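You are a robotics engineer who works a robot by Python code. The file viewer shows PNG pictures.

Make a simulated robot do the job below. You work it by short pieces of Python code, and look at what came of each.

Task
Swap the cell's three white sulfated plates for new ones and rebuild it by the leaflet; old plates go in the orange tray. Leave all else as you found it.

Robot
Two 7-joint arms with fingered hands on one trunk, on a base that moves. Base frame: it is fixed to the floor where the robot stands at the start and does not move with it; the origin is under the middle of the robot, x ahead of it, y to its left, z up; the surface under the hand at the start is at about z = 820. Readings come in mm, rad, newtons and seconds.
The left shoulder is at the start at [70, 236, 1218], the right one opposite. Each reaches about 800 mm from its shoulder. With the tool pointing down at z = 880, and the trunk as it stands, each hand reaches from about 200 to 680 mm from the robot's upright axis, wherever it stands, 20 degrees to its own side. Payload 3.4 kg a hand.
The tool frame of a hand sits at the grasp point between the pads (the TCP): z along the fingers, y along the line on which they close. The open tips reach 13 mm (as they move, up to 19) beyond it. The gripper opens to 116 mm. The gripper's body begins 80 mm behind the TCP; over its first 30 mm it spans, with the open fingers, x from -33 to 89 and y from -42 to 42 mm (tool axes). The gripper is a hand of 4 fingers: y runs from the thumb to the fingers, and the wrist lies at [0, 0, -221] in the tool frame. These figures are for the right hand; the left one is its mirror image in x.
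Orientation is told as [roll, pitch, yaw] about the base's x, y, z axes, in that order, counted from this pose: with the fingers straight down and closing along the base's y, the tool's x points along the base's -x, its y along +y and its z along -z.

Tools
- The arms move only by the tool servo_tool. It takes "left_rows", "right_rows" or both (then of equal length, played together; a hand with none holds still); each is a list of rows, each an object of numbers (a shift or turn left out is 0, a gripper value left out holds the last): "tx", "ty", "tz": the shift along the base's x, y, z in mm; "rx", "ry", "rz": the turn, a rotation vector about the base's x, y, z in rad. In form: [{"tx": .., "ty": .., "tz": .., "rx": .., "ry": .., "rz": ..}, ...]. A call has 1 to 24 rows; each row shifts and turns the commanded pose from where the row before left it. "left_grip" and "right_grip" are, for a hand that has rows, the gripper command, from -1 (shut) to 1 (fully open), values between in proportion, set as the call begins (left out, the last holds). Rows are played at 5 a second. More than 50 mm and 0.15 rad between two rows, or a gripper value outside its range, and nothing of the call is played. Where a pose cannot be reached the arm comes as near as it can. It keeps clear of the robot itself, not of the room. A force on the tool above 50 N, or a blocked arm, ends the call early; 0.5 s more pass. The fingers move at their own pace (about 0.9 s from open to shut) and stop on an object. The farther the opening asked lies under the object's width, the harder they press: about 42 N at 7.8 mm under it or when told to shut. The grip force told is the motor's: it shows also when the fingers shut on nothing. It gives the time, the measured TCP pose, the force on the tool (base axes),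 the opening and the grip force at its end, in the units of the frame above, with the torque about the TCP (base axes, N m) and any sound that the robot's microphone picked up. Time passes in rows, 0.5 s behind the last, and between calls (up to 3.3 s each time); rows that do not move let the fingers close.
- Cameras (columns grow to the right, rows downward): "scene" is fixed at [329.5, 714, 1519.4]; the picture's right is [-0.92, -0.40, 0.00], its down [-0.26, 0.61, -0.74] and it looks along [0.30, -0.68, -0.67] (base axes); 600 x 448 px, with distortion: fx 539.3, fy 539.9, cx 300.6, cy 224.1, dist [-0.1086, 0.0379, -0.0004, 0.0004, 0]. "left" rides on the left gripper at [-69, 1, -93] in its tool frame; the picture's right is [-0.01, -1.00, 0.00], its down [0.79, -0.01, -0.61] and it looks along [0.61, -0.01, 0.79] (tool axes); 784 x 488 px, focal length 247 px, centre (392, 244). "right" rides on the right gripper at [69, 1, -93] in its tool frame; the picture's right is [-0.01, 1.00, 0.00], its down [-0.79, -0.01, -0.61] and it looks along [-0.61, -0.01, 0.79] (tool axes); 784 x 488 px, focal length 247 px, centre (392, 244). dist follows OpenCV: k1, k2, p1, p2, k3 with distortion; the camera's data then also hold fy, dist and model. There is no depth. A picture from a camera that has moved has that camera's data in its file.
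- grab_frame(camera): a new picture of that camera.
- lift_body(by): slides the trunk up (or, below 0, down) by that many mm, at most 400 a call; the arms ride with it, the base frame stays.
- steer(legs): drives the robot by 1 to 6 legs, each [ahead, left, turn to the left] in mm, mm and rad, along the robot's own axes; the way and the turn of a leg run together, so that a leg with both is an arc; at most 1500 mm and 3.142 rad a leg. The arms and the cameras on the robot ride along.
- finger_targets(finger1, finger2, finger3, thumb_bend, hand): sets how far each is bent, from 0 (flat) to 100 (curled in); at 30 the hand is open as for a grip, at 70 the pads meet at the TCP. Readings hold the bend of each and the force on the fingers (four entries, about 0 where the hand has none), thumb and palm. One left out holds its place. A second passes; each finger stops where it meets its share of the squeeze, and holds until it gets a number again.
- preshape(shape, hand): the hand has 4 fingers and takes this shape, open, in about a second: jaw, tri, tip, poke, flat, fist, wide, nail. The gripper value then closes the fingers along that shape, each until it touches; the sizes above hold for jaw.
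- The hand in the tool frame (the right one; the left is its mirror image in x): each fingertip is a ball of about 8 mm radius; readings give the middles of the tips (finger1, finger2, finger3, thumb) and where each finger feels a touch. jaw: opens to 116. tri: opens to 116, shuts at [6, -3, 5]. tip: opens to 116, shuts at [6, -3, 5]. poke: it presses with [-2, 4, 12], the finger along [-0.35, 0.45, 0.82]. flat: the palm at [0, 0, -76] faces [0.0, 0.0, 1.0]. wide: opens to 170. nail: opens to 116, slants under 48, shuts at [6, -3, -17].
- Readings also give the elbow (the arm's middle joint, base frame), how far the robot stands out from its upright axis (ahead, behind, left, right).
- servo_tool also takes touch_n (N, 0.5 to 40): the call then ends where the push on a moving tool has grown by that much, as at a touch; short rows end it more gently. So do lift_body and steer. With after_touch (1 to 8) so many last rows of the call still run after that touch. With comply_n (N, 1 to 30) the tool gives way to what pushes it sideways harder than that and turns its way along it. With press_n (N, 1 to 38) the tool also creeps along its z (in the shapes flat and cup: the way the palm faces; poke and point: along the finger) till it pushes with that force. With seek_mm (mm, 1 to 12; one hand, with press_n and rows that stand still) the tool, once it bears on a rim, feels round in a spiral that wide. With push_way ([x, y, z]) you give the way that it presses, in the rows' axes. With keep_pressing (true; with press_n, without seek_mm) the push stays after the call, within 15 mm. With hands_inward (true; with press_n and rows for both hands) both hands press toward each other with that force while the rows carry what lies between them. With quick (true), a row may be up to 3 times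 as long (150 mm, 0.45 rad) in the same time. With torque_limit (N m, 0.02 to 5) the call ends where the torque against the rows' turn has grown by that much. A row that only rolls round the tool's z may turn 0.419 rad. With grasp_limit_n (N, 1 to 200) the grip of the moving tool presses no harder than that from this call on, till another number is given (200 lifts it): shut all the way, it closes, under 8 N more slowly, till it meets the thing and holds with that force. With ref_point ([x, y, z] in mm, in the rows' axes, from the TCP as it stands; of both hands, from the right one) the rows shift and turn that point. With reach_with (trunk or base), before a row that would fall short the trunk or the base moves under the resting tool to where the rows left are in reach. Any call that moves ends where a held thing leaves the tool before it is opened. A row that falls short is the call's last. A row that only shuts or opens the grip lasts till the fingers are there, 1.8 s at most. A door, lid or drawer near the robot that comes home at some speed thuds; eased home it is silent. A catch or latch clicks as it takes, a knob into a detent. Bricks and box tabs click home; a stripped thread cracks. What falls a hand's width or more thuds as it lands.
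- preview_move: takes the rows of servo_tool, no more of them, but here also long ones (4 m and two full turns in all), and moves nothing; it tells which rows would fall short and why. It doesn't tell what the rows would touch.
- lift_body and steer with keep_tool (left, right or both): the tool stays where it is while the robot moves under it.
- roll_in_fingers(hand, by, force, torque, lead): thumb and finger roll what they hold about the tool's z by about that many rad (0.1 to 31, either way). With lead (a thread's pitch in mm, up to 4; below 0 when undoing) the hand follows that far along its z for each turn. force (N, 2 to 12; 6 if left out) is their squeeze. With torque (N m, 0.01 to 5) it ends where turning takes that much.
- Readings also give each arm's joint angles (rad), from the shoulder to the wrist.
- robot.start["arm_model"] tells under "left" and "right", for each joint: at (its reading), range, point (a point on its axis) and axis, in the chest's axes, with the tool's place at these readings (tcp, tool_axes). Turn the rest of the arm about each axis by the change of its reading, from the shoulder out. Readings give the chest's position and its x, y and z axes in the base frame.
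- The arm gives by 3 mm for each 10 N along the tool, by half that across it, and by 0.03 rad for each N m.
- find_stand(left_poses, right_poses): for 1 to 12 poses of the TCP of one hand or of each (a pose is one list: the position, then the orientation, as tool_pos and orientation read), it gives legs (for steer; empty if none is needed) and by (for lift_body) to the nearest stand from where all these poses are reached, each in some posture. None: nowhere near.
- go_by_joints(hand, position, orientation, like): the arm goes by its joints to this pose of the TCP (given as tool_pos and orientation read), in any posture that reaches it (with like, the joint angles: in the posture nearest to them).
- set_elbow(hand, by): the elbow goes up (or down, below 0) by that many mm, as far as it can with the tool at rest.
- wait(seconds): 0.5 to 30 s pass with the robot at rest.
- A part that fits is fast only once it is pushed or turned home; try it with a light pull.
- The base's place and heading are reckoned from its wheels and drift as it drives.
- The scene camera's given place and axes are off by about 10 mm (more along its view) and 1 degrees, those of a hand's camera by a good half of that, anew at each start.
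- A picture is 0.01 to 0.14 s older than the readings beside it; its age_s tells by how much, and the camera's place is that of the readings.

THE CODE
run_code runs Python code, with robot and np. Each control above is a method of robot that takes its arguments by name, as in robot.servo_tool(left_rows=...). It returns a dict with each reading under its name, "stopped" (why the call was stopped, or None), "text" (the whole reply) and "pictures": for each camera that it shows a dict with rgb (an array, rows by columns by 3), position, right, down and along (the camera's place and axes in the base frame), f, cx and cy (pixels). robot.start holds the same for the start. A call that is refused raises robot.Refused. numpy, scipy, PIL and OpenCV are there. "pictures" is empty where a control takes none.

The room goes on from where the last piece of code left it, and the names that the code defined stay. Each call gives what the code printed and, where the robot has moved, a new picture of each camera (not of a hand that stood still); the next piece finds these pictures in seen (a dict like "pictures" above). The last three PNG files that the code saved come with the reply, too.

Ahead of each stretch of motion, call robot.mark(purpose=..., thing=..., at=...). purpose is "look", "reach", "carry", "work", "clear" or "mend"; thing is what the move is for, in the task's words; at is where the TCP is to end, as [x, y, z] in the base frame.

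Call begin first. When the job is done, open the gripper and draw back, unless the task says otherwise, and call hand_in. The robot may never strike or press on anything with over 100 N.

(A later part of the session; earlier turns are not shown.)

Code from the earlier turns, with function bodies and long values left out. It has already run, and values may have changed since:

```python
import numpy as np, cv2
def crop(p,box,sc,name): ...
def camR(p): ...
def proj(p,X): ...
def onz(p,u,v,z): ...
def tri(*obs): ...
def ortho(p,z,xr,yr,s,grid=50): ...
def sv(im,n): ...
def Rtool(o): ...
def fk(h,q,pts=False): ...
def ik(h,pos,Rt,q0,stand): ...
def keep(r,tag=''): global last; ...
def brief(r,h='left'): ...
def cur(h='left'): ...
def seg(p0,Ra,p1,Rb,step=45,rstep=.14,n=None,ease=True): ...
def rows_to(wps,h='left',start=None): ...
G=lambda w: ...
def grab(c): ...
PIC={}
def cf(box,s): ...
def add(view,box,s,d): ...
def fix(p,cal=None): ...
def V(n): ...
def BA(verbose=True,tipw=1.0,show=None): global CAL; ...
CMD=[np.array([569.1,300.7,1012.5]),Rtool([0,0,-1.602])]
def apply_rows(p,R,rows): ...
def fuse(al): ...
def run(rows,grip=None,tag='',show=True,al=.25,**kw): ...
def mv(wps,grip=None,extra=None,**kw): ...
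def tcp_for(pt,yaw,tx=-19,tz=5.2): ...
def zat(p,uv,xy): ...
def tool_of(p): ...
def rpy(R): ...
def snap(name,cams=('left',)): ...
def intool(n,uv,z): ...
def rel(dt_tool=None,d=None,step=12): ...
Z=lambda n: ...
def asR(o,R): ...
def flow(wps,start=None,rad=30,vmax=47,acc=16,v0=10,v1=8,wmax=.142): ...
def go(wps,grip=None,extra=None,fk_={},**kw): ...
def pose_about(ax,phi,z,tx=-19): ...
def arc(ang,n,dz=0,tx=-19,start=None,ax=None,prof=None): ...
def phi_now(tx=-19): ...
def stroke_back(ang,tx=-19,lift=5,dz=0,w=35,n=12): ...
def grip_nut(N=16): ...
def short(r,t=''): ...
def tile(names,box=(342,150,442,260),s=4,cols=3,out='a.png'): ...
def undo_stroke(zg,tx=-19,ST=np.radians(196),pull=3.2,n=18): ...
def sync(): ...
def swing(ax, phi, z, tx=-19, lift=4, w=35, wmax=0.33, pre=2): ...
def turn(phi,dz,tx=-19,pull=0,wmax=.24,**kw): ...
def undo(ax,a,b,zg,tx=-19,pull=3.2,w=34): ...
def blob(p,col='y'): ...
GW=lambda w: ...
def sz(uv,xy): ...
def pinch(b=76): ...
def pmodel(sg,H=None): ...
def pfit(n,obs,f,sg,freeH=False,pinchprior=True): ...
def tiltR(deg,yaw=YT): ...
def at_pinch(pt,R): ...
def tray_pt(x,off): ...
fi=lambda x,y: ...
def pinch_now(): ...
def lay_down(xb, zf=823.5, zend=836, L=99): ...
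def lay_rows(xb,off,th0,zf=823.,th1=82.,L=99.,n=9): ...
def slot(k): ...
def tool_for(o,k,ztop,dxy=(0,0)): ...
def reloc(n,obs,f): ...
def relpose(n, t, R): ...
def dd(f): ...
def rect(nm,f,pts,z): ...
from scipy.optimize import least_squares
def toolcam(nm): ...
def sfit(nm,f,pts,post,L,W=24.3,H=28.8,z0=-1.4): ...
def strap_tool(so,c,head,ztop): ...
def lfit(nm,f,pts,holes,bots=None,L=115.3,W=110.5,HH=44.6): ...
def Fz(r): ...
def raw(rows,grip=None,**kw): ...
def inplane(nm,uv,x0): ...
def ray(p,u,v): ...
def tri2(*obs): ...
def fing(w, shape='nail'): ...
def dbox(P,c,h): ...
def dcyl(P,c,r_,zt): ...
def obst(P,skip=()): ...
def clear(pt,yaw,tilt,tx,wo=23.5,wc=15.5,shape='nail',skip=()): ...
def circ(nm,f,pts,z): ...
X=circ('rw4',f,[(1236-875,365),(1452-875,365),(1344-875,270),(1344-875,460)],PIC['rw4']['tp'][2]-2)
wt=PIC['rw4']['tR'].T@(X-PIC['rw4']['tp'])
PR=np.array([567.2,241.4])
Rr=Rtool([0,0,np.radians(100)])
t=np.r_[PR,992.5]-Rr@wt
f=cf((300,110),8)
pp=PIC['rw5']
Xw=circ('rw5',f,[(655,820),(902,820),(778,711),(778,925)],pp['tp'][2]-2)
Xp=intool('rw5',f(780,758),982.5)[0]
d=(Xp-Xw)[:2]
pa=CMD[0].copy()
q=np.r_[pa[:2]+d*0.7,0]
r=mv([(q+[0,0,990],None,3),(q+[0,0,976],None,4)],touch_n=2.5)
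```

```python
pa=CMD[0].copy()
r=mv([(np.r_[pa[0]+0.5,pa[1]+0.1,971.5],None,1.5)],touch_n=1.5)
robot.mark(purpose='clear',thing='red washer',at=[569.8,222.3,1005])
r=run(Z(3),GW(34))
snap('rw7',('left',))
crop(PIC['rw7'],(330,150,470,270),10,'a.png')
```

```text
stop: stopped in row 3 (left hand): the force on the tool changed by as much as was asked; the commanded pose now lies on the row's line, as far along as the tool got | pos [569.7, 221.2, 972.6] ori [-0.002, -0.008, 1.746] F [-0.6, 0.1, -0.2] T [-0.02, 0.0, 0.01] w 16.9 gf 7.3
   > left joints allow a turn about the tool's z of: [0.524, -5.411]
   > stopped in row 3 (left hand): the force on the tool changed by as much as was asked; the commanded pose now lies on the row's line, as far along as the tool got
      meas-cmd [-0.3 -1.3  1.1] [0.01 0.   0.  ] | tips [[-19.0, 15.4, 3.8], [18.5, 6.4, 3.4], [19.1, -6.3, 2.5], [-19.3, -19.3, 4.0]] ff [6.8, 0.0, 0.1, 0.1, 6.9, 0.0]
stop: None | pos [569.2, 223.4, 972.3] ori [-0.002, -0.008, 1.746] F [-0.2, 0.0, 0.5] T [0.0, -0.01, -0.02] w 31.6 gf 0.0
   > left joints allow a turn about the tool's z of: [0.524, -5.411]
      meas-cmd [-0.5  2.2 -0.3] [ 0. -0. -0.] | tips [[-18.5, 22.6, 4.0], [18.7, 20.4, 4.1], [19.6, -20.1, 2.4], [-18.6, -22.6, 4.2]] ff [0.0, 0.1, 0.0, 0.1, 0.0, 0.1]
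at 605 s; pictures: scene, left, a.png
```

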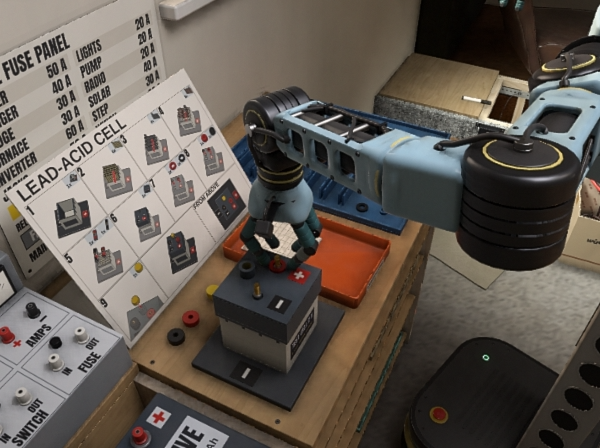

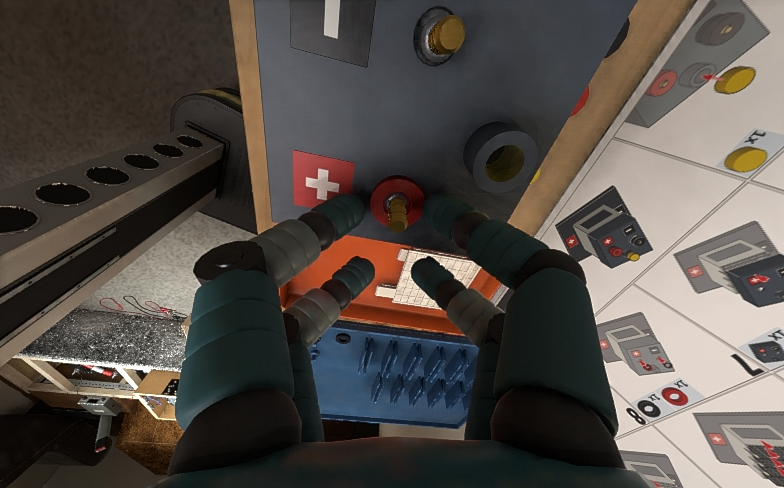

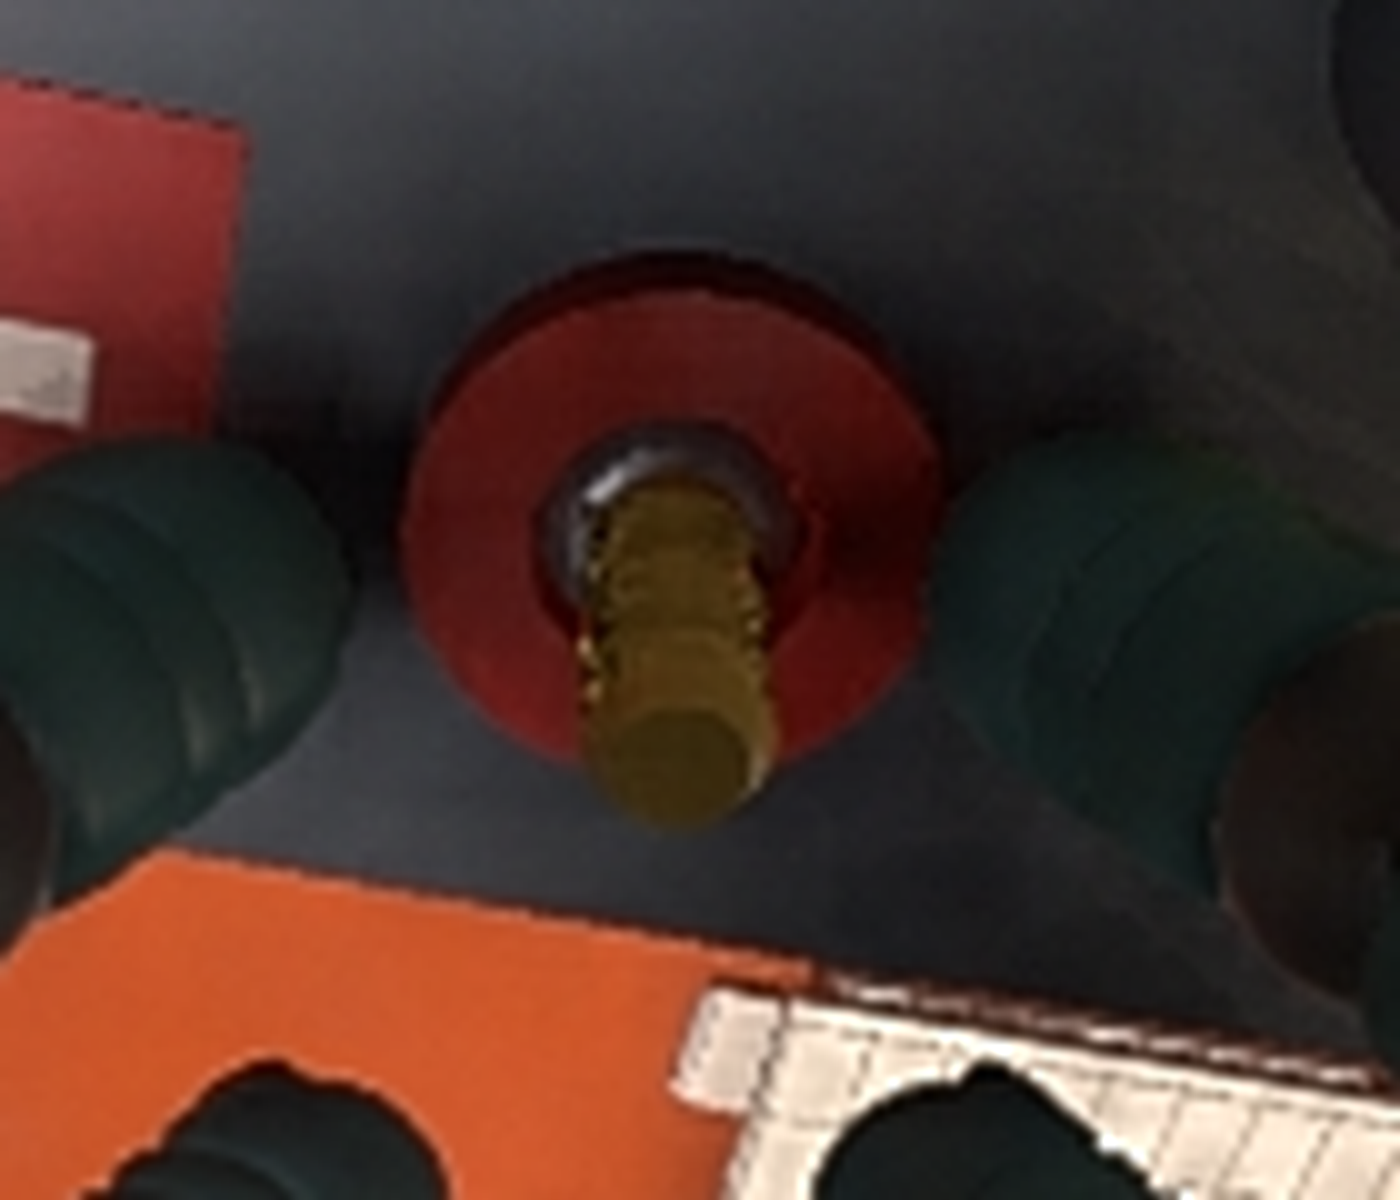

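```python
pa=CMD[0].copy()
r=mv([(pa+[0,0,8],None,4),(pa+[0,0,36],None,14)])
snap('rw8',('left','scene'))
(cl,RB)=clear((542.4,-92.8,836.8),np.radians(127),15,19); print(cl,(RB@np.array([-38,0,0])).round(1))
NT=np.array([19,0,-17.5])
def at_n(pt,R_): return np.array(pt,float)-R_@NT
gB=at_n((542.4,-92.8,836.8),RB); print(gB)
robot.mark(purpose='mend',thing='black washer (pick it up from where it fell)',at=list(map(float,gB)))
r=robot.preshape(shape='nail',hand='left'); keep(r); brief(r)
r=go([(np.array([560,150,1012.]),None),(np.r_[gB[0],gB[1]+20,925],RB),(gB+[0,0,62],RB),(gB+[0,0,24],RB)],G(32),fk_=dict(rad=30,vmax=42,acc=11,v0=10,v1=4))
snap('bw1',('left','scene'))
crop(PIC['bw1'],(280,170,520,360),6,'a.png')
crop(PIC['bw1_scene'],(220,240,330,330),12,'b.png')
crop(PIC['rw8'],(300,110,500,270),7,'c.png')
```

```text
stop: None | pos [569.3, 222.5, 1009.9] ori [-0.004, -0.008, 1.746] F [-0.8, 0.5, -0.4] T [-0.01, 0.03, 0.01] w 34.3 gf 0.0
   > left joints allow a turn about the tool's z of: [0.524, -5.411]
      meas-cmd [-0.3  0.8  1.4] [ 0. -0. -0.] | tips [[-19.4, 25.4, 3.9], [18.6, 24.7, 4.2], [19.0, -23.4, 3.9], [-19.0, -25.1, 4.4]] ff [0.0, 0.1, 0.0, 0.0, 0.1, 0.0]
(np.float64(4.135123713895723), 'rim') [-22.1  29.3   9.8]
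[528.63 -74.53 824.81]
stop: None | pos [569.5, 222.4, 1009.8] ori [-0.002, -0.008, 1.746] F [0.0, 0.4, 0.2] T [0.02, 0.01, -0.01] w 115.0 gf 0.1
stop: None | pos [529.3, -73.0, 848.2] ori [-0.002, -0.256, 2.215] F [0.1, -0.1, 0.5] T [0.03, 0.0, 0.02] w 31.6 gf 0.1
   > left joints allow a turn about the tool's z of: [1.92, -4.189]
      meas-cmd [ 0.7  1.5 -0.6] [-0.   -0.01 -0.  ] | tips [[-19.8, 24.2, -17.4], [19.0, 24.3, -16.7], [19.5, -24.5, -16.6], [-18.4, -22.8, -18.2]] ff [0.0, 0.0, 0.0, 0.1, 0.1, 0.0]
at 611 s; pictures: scene, left, a.png, b.png, c.png
```

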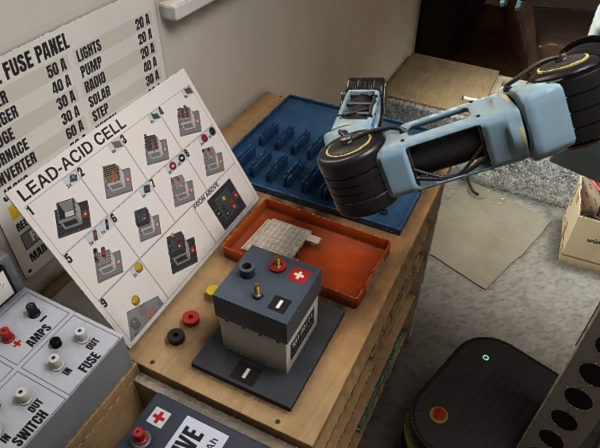

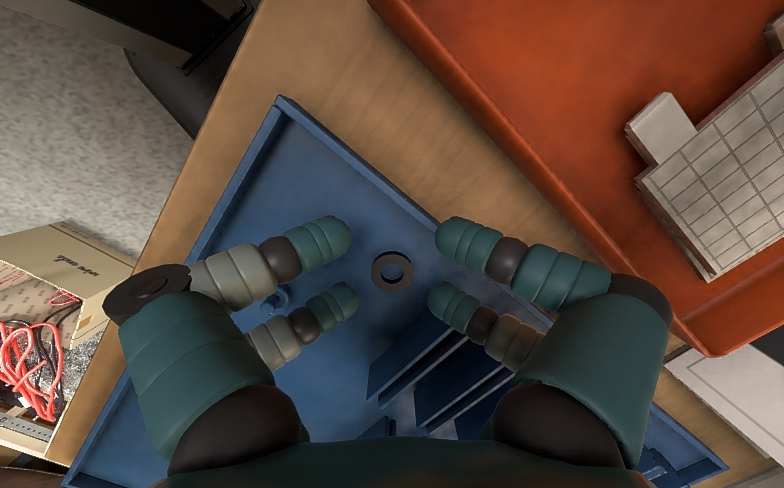

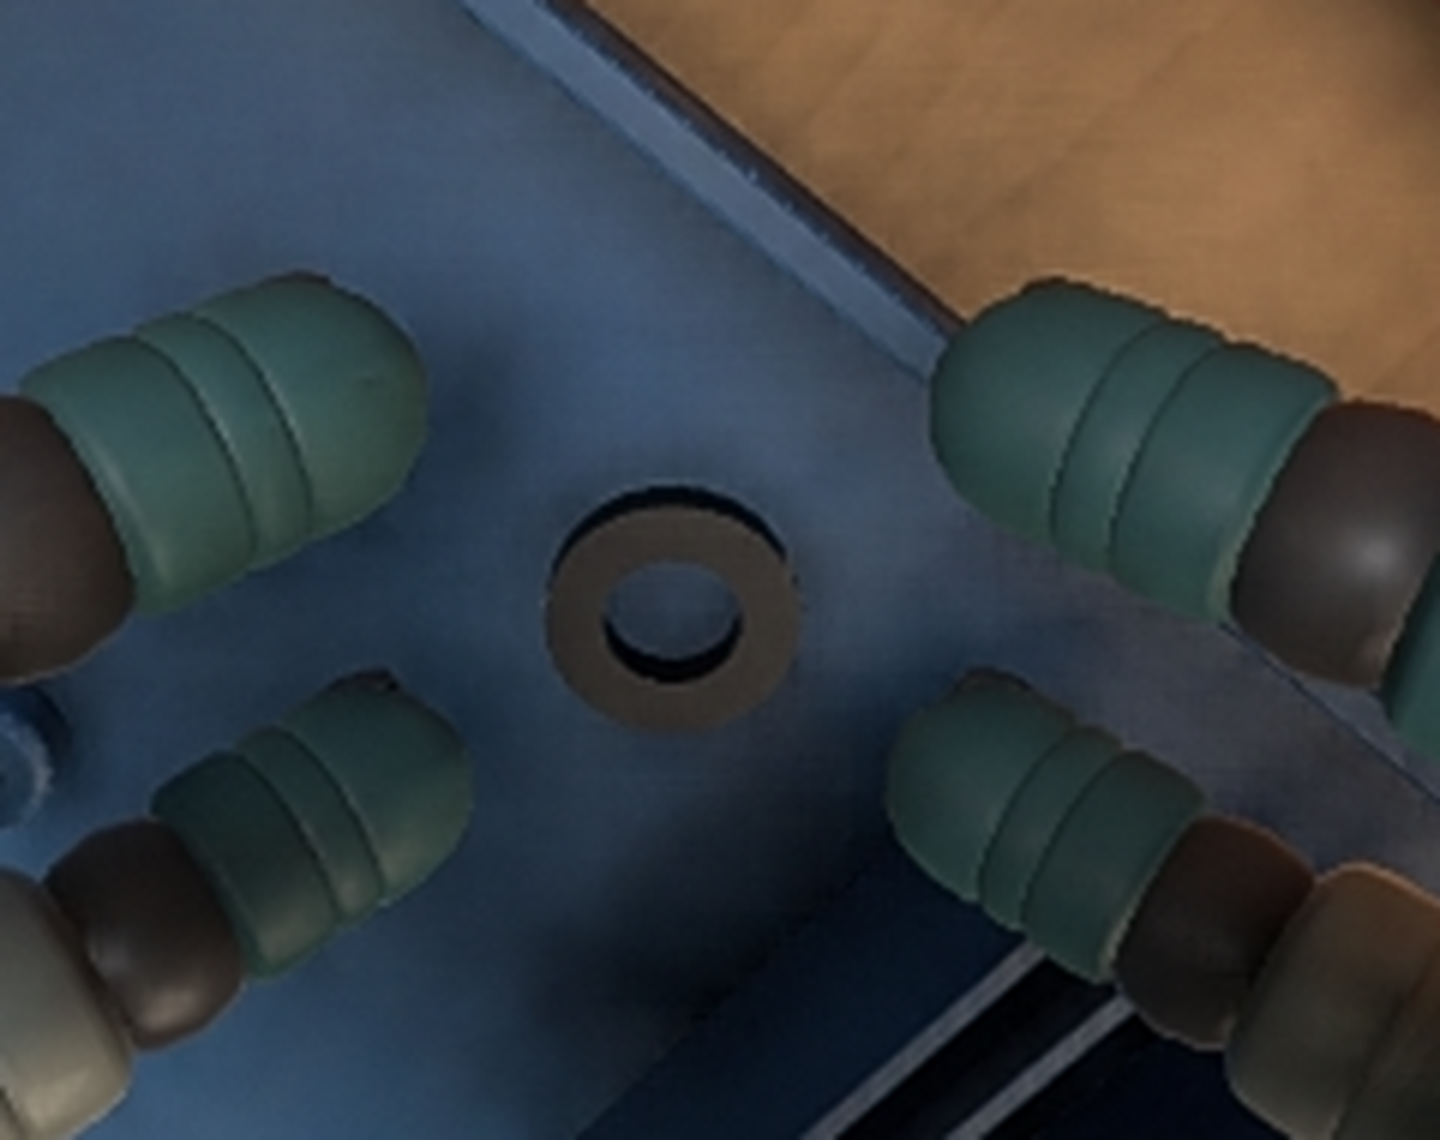

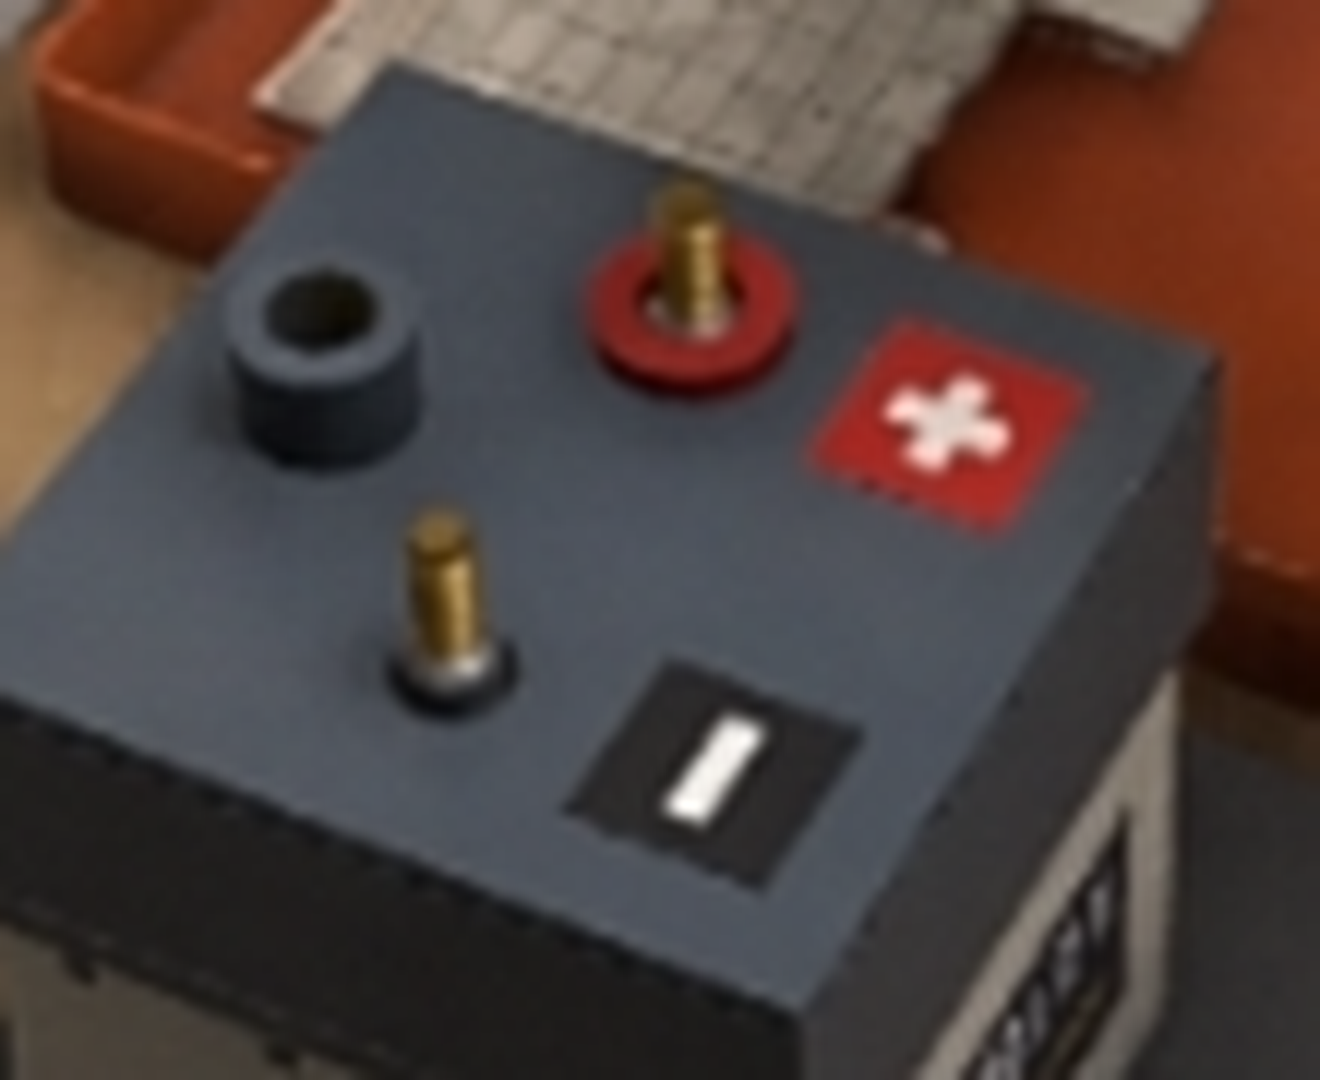

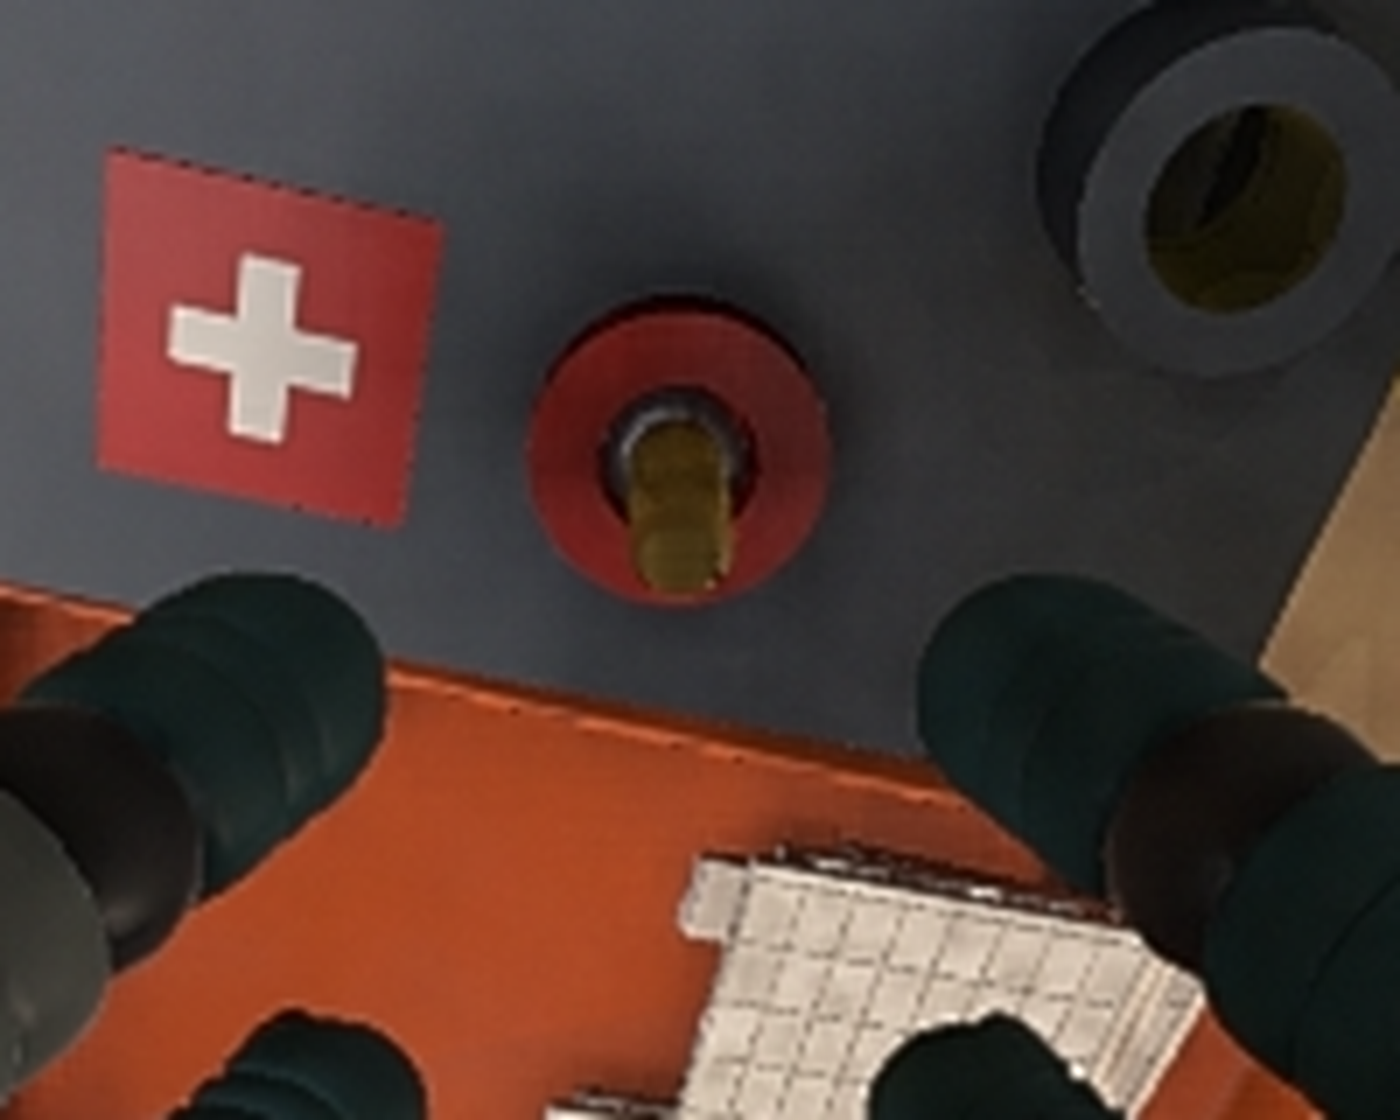

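```python
f=cf((280,170),6)
for z in (830,831.2,832.5):
    X=circ('bw1',f,[(544,618),(803,618),(674,503),(674,733)],z); circ('bw1',f,[(604,622),(744,622),(674,560),(674,684)],z)
pp=PIC['bw1']; print(pp['tp'],CMD[0])
X=circ('bw1',f,[(544,618),(803,618),(674,503),(674,733)],831.2)
tg=X-RB@np.array([19,0,-11.5]); print(tg)
tg=tg+(CMD[0]-pp['tp'])*np.array([0.5,0.5,0])
r=mv([(np.r_[tg[:2],838],RB,6),(np.r_[tg[:2],828.5],RB,3.5)],touch_n=2.5)
snap('bw2',('left',))
crop(PIC['bw2'],(310,200,480,340),9,'a.png')
```

```text
circle [542.5  -91.58 830.  ] D 25.37 tool [28.2   0.54 12.07] res 0.09
 circle [542.61 -91.66 830.  ] D 13.71 tool [28.33  0.49 12.04] res 0.04
 circle [542.09 -91.04 831.2 ] D 25.12 tool [27.24  0.54 11.08] res 0.09
 circle [542.2  -91.12 831.2 ] D 13.58 tool [27.37  0.49 11.05] res 0.04
 circle [541.64 -90.45 832.5 ] D 24.86 tool [26.19  0.54 10.02] res 0.09
 circle [541.75 -90.53 832.5 ] D 13.44 tool [26.32  0.5   9.98] res 0.04
[528.4  -71.92 848.87] [528.8  -74.14 848.66]
 circle [542.09 -91.04 831.2 ] D 25.12 tool [27.24  0.54 11.08] res 0.09
[529.25 -74.   825.01]
stop: None | pos [528.4, -75.9, 829.5] ori [0.001, -0.258, 2.214] F [0.6, -0.2, -0.2] T [0.0, 0.03, 0.0] w 31.6 gf 0.1
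   > left joints allow a turn about the tool's z of: [1.92, -4.363]
      meas-cmd [-1.1 -0.8  1. ] [-0. -0. -0.] | tips [[-19.8, 24.2, -17.4], [19.0, 24.3, -16.7], [19.5, -24.5, -16.6], [-18.4, -22.8, -18.2]] ff [0.1, 0.1, 0.1, 0.0, 0.1, 0.0]
at 612 s; pictures: scene, left, a.png
```

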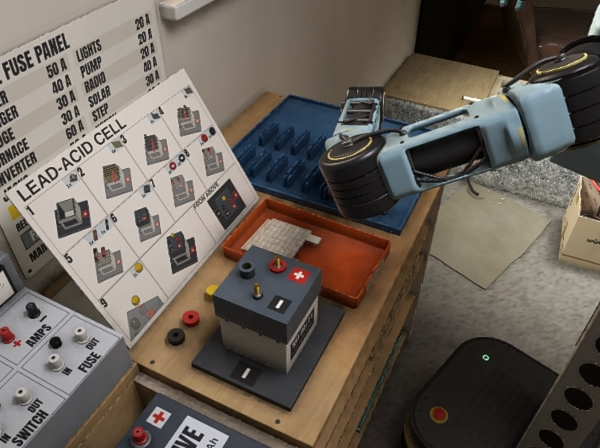

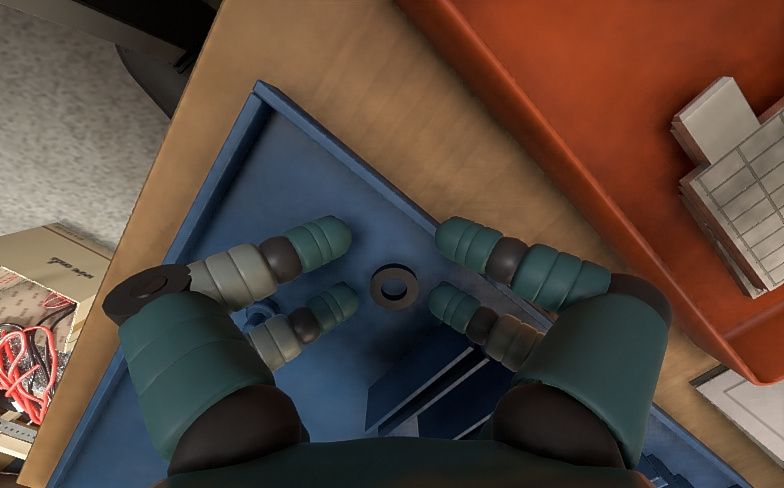

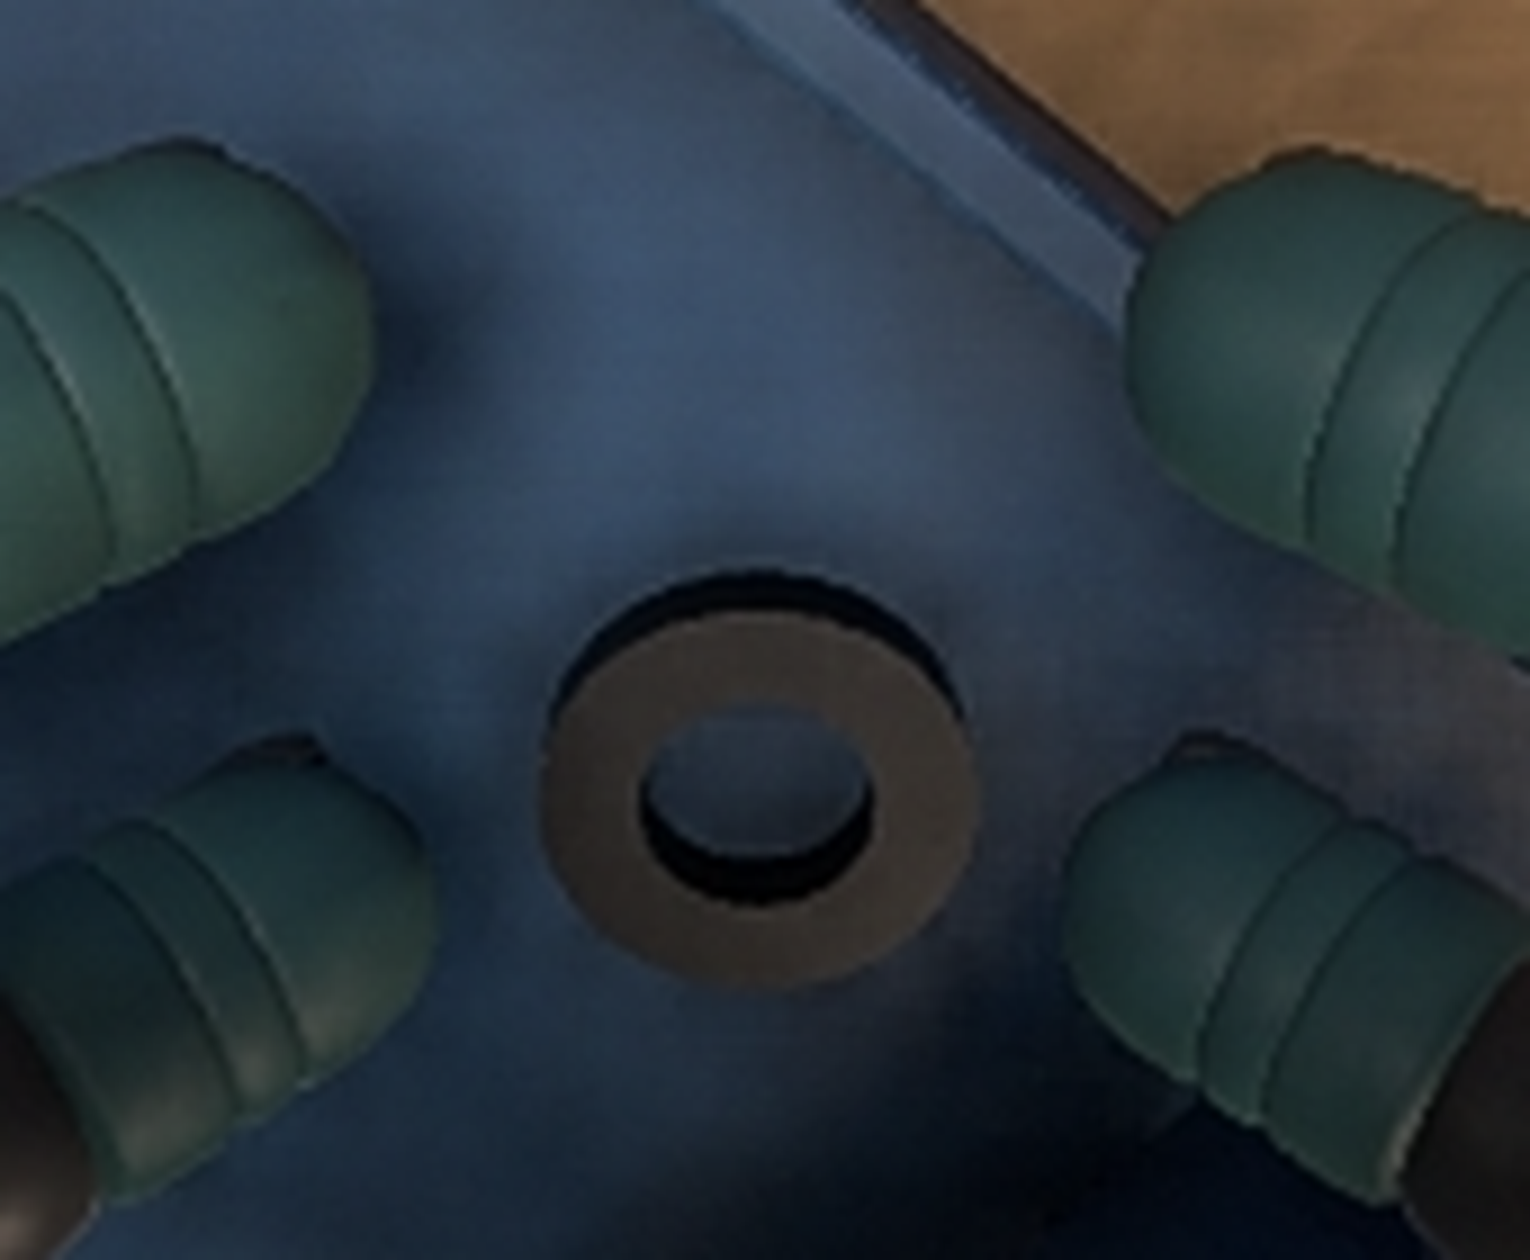

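```python
f=cf((310,200),9)
pp=PIC['bw2']; print(pp['tp'],CMD[0])
def circD(nm,f,pts,D,z0):
    from scipy.optimize import brentq
    def g(z):
        P=np.array([intool(nm,f(*uv),z)[0] for uv in pts])[:,:2]
        return least_squares(lambda x:np.linalg.norm(P-x[:2],axis=1)-x[2],np.r_[P.mean(0),10]).x[2]*2-D
    z=brentq(g,z0-20,z0+20); return circ(nm,f,pts,z)
X=circD('bw2',f,[(538,800),(982,800),(760,610),(760,994)],25.15,831)
X2=circ('bw2',f,[(538,800),(982,800),(760,610),(760,994)],831.2)
want=pp['tp']+pp['tR']@np.array([19,0,-11.5]); print('pinch point',want,'offset',X-want,X2-want)
for uv in ((300,745),(1205,742)): print('nail',inplane('bw2',f(*uv),19))
```

```text
[528.71 -74.01 828.85] [529.19 -75.31 828.75]
 circle [542.47 -91.47 830.02] D 25.15 tool [21.18 -0.54 -6.82] res 0.1
 circle [542.   -90.86 831.2 ] D 24.87 tool [20.13 -0.52 -7.76] res 0.1
pinch point [541.49 -91.07 835.11] offset [ 0.98 -0.4  -5.08] [ 0.5   0.2  -3.91]
nail [19.   25.5  -3.96]
nail [ 19.   -25.81  -3.69]
at 612 s; pictures: none, as the robot has not moved
```

```python
r=run([dict(tx=0.8,ty=-0.2,tz=-2.5)]+Z(4),press_n=3,push_way=[0,0,-1])
r=run(Z(8),-1,grasp_limit_n=5,press_n=3,push_way=[0,0,-1])
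snap('bw3',('left',))
if r['left_finger forces'][1]>2.5:
    r=run([dict(tz=4),dict(tz=8),dict(tz=8),dict(tz=6)])
snap('bw4',('left',))
tile(['bw3','bw4'],box=(330,215,460,335),s=7,cols=2,out='a.png')
```

```text
stop: None | pos [530.6, -77.0, 824.1] ori [-0.002, -0.254, 2.217] F [0.2, -0.5, 2.5] T [-0.08, 0.0, -0.01] w 31.7 gf 0.1
   > left joints allow a turn about the tool's z of: [1.92, -4.363]
      meas-cmd [ 0.6 -1.5 -2.2] [-0.   -0.01  0.  ] | tips [[-19.8, 24.2, -17.4], [19.0, 24.3, -16.7], [19.5, -24.5, -16.6], [-18.4, -22.8, -18.2]] ff [0.0, 2.1, 0.4, 0.1, 0.0, 0.1]
stop: None | pos [531.0, -77.4, 824.4] ori [-0.002, -0.254, 2.217] F [0.4, 0.5, 3.4] T [-0.06, -0.05, 0.01] w 16.2 gf 5.1
   > left joints allow a turn about the tool's z of: [1.92, -4.363]
      meas-cmd [ 0.4 -0.4  0.3] [-0. -0.  0.] | tips [[-19.2, 4.1, -20.7], [18.6, 14.3, -18.4], [18.6, -15.3, -18.5], [-18.8, -19.0, -19.1]] ff [0.0, 5.2, 6.0, 0.1, 0.0, 0.1]
stop: None | pos [529.7, -75.7, 850.2] ori [-0.002, -0.256, 2.217] F [0.5, 0.1, 0.1] T [0.03, 0.01, 0.0] w 16.0 gf 4.1
   > left joints allow a turn about the tool's z of: [1.92, -4.189]
      meas-cmd [-1.3  1.7 -0.2] [ 0.  0. -0.] | tips [[-19.2, 4.1, -20.7], [18.6, 14.3, -18.4], [18.6, -15.3, -18.5], [-18.8, -19.0, -19.1]] ff [0.0, 3.3, 3.2, 0.0, 0.1, 0.1]
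at 619 s; pictures: scene, left, a.png
```

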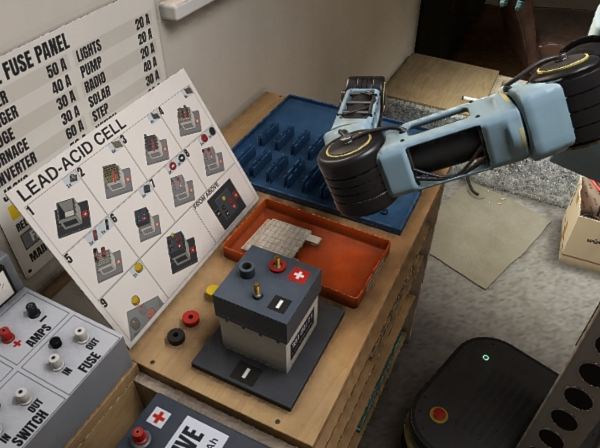

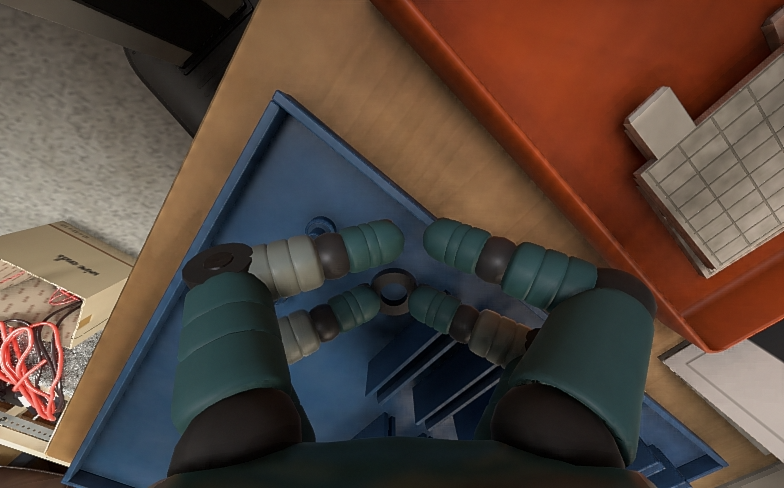

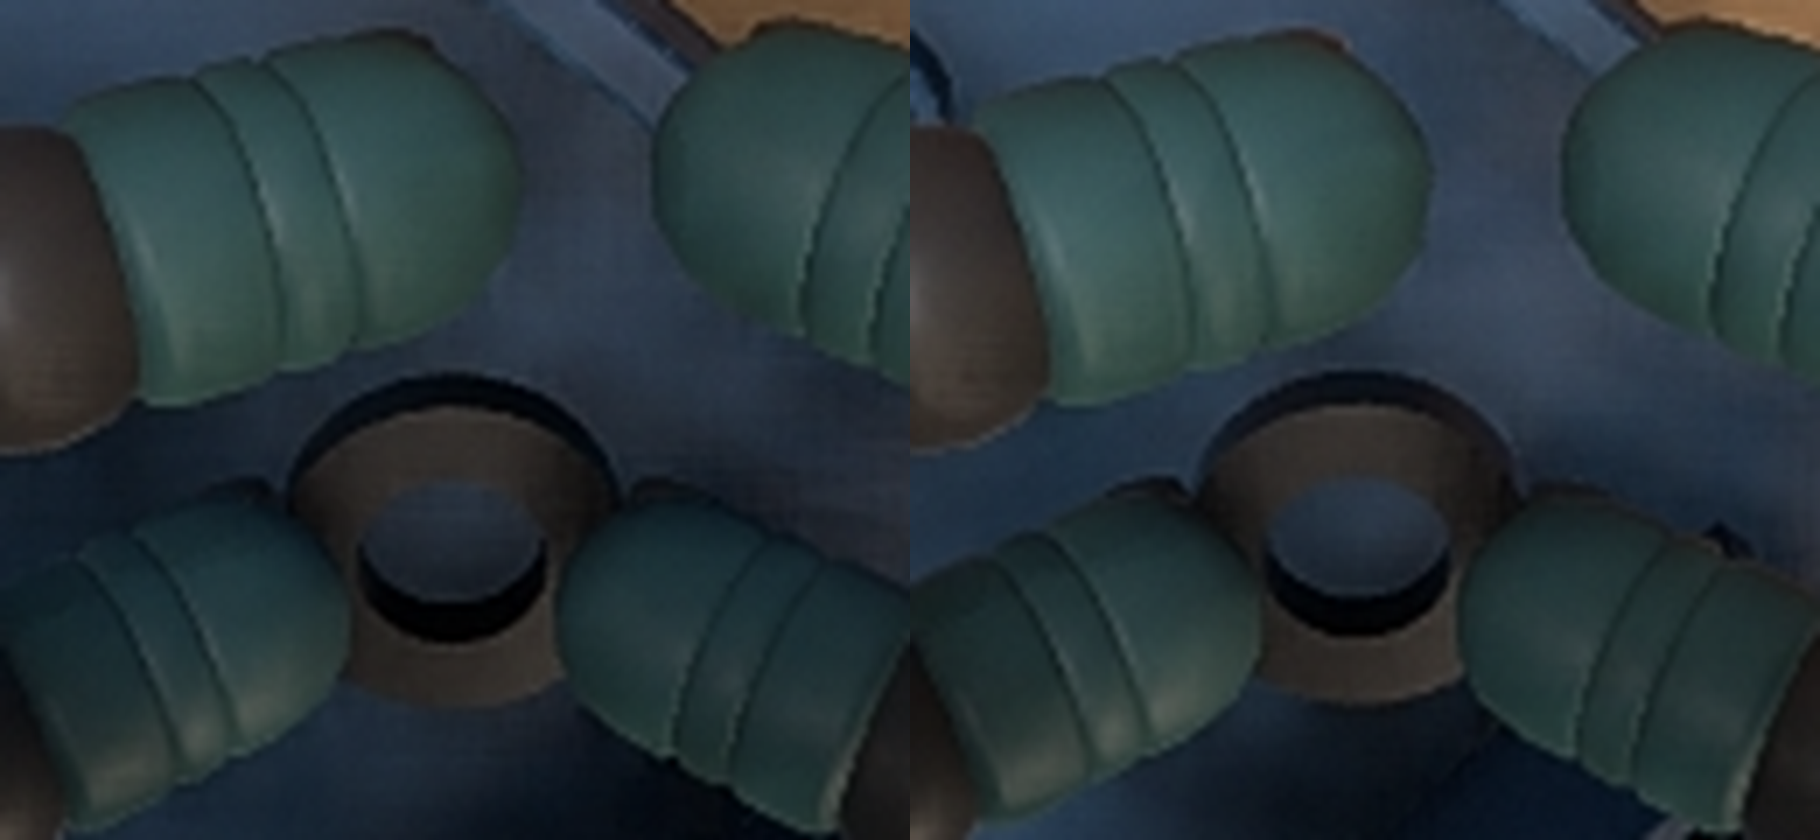

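```python
pa=CMD[0].copy()
q=pa+[-43.6,-5.0,0]
robot.mark(purpose='mend',thing='black washer (onto the peg, to take it by its rim)',at=list(map(float,q+[0,0,-17.5])))
r=mv([(pa+[-8,-1,0],None,8),(q+[5,0.5,-1],None,16),(q+[0,0,-3],None,6),(q+[0,0,-17.5],None,4)],touch_n=2.0)
snap('bw5',('left',))
crop(PIC['bw5'],(310,200,480,340),9,'a.png')
```

```text
stop: stopped in row 9 (left hand): the force on the tool changed by as much as was asked; the commanded pose now lies on the row's line, as far along as the tool got | pos [486.9, -80.7, 833.5] ori [-0.002, -0.256, 2.215] F [-0.4, 0.5, 1.4] T [-0.02, -0.02, -0.01] w 16.0 gf 5.2
   > left joints allow a turn about the tool's z of: [1.92, -4.189]
   > stopped in row 9 (left hand): the force on the tool changed by as much as was asked; the commanded pose now lies on the row's line, as far along as the tool got
      meas-cmd [-0.2  1.3  0.6] [ 0.  0. -0.] | tips [[-19.2, 4.1, -20.7], [18.6, 14.3, -18.4], [18.6, -15.3, -18.5], [-18.8, -19.0, -19.1]] ff [0.0, 4.4, 3.8, 0.1, 0.0, 0.1]
at 625 s; pictures: scene, left, a.png
```

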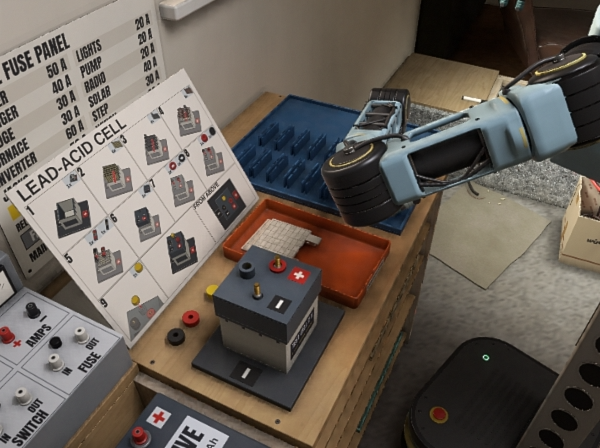

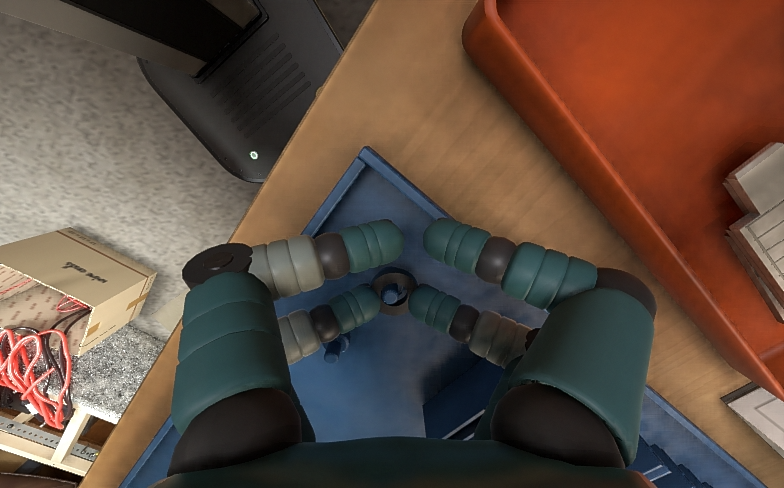

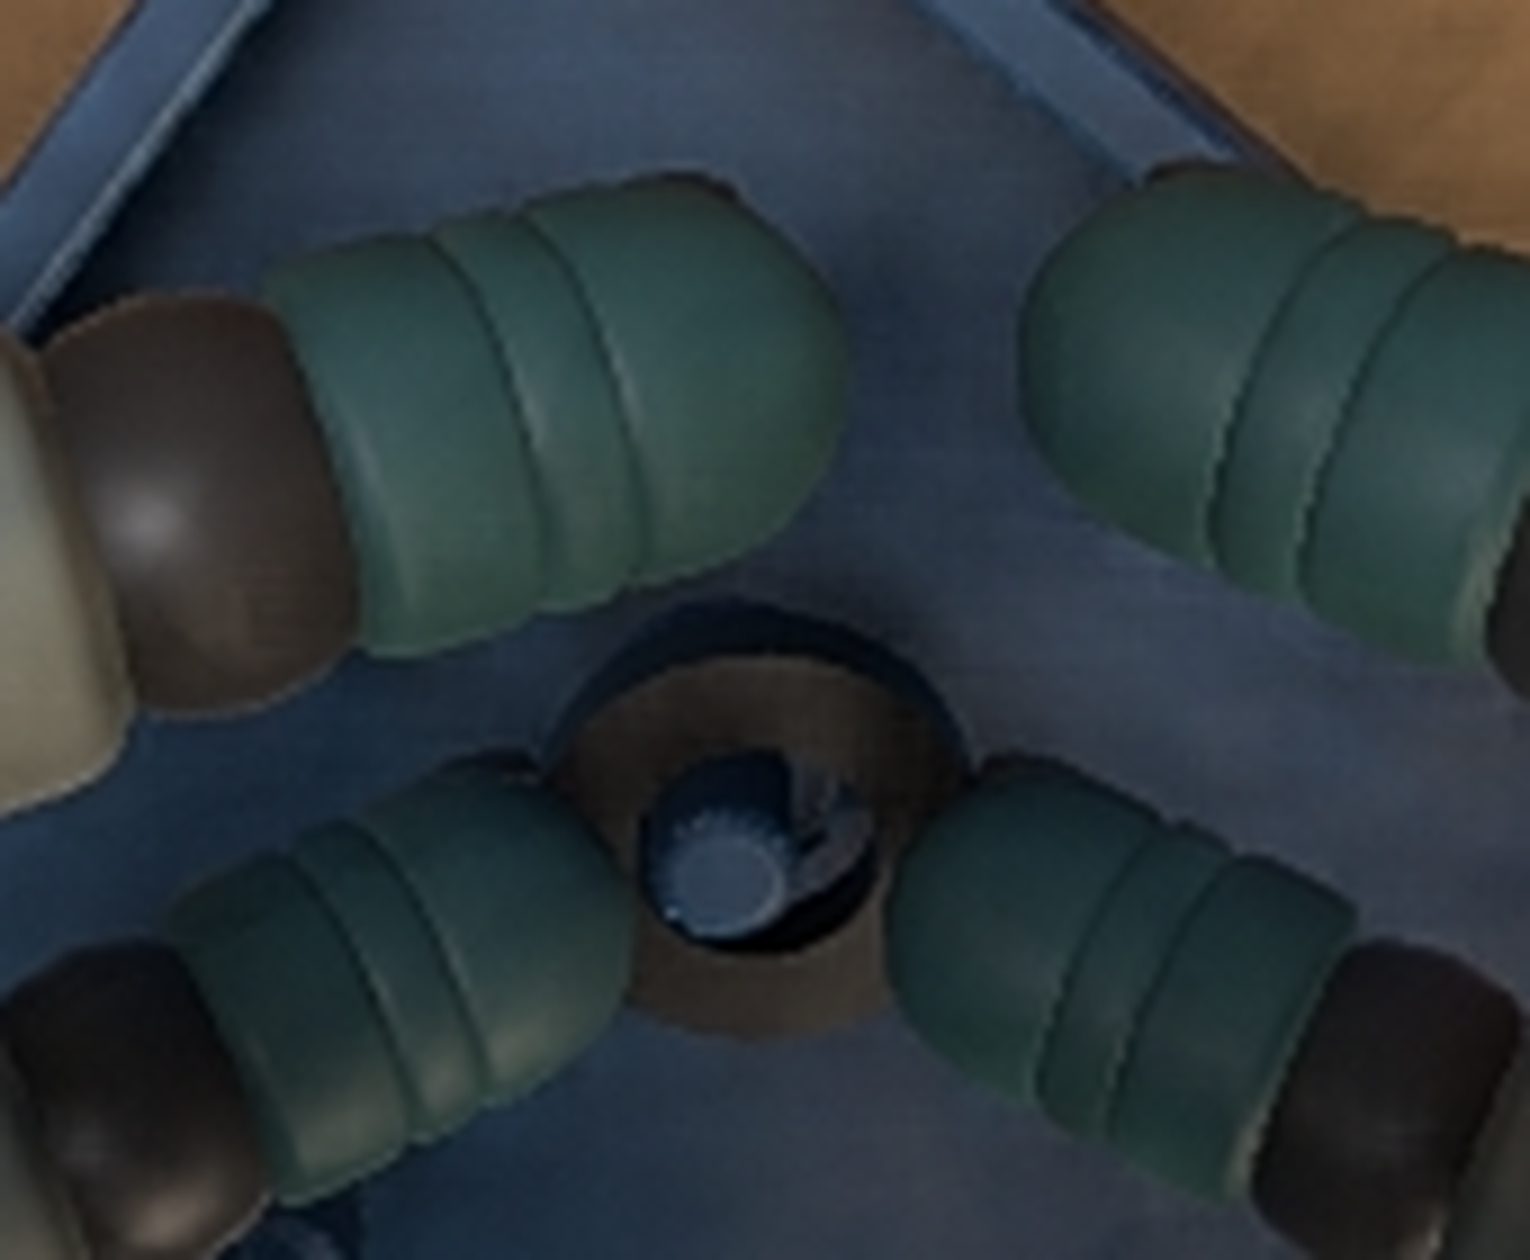

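```python
r=run(Z(3),G(32))
pa=CMD[0].copy()
r=mv([(pa+[0,0,-7.5],None,3)],touch_n=2)
snap('bw6',('left',))
crop(PIC['bw6'],(310,215,480,355),9,'a.png')
```

```text
stop: None | pos [487.3, -80.5, 833.8] ori [-0.002, -0.259, 2.214] F [0.4, -0.5, 0.3] T [0.03, -0.03, 0.04] w 31.6 gf 0.0
   > left joints allow a turn about the tool's z of: [1.92, -4.189]
      meas-cmd [0.4 0.2 0.3] [ 0.  0. -0.] | tips [[-18.6, 24.4, -17.4], [18.5, 24.1, -17.2], [18.4, -23.6, -16.7], [-19.5, -23.9, -17.2]] ff [0.0, 0.0, 0.1, 0.0, 0.0, 0.0]
stop: None | pos [486.6, -81.3, 826.5] ori [-0.002, -0.259, 2.214] F [0.1, 0.5, -0.1] T [-0.01, 0.0, -0.02] w 31.6 gf 0.1
   > left joints allow a turn about the tool's z of: [1.92, -4.189]
      meas-cmd [-0.4 -0.6  0.4] [ 0.  0. -0.] | tips [[-18.6, 24.4, -17.4], [18.5, 24.1, -17.2], [18.4, -23.6, -16.7], [-19.5, -23.9, -17.2]] ff [0.1, 0.1, 0.0, 0.0, 0.0, 0.0]
at 629 s; pictures: scene, left, a.png
```

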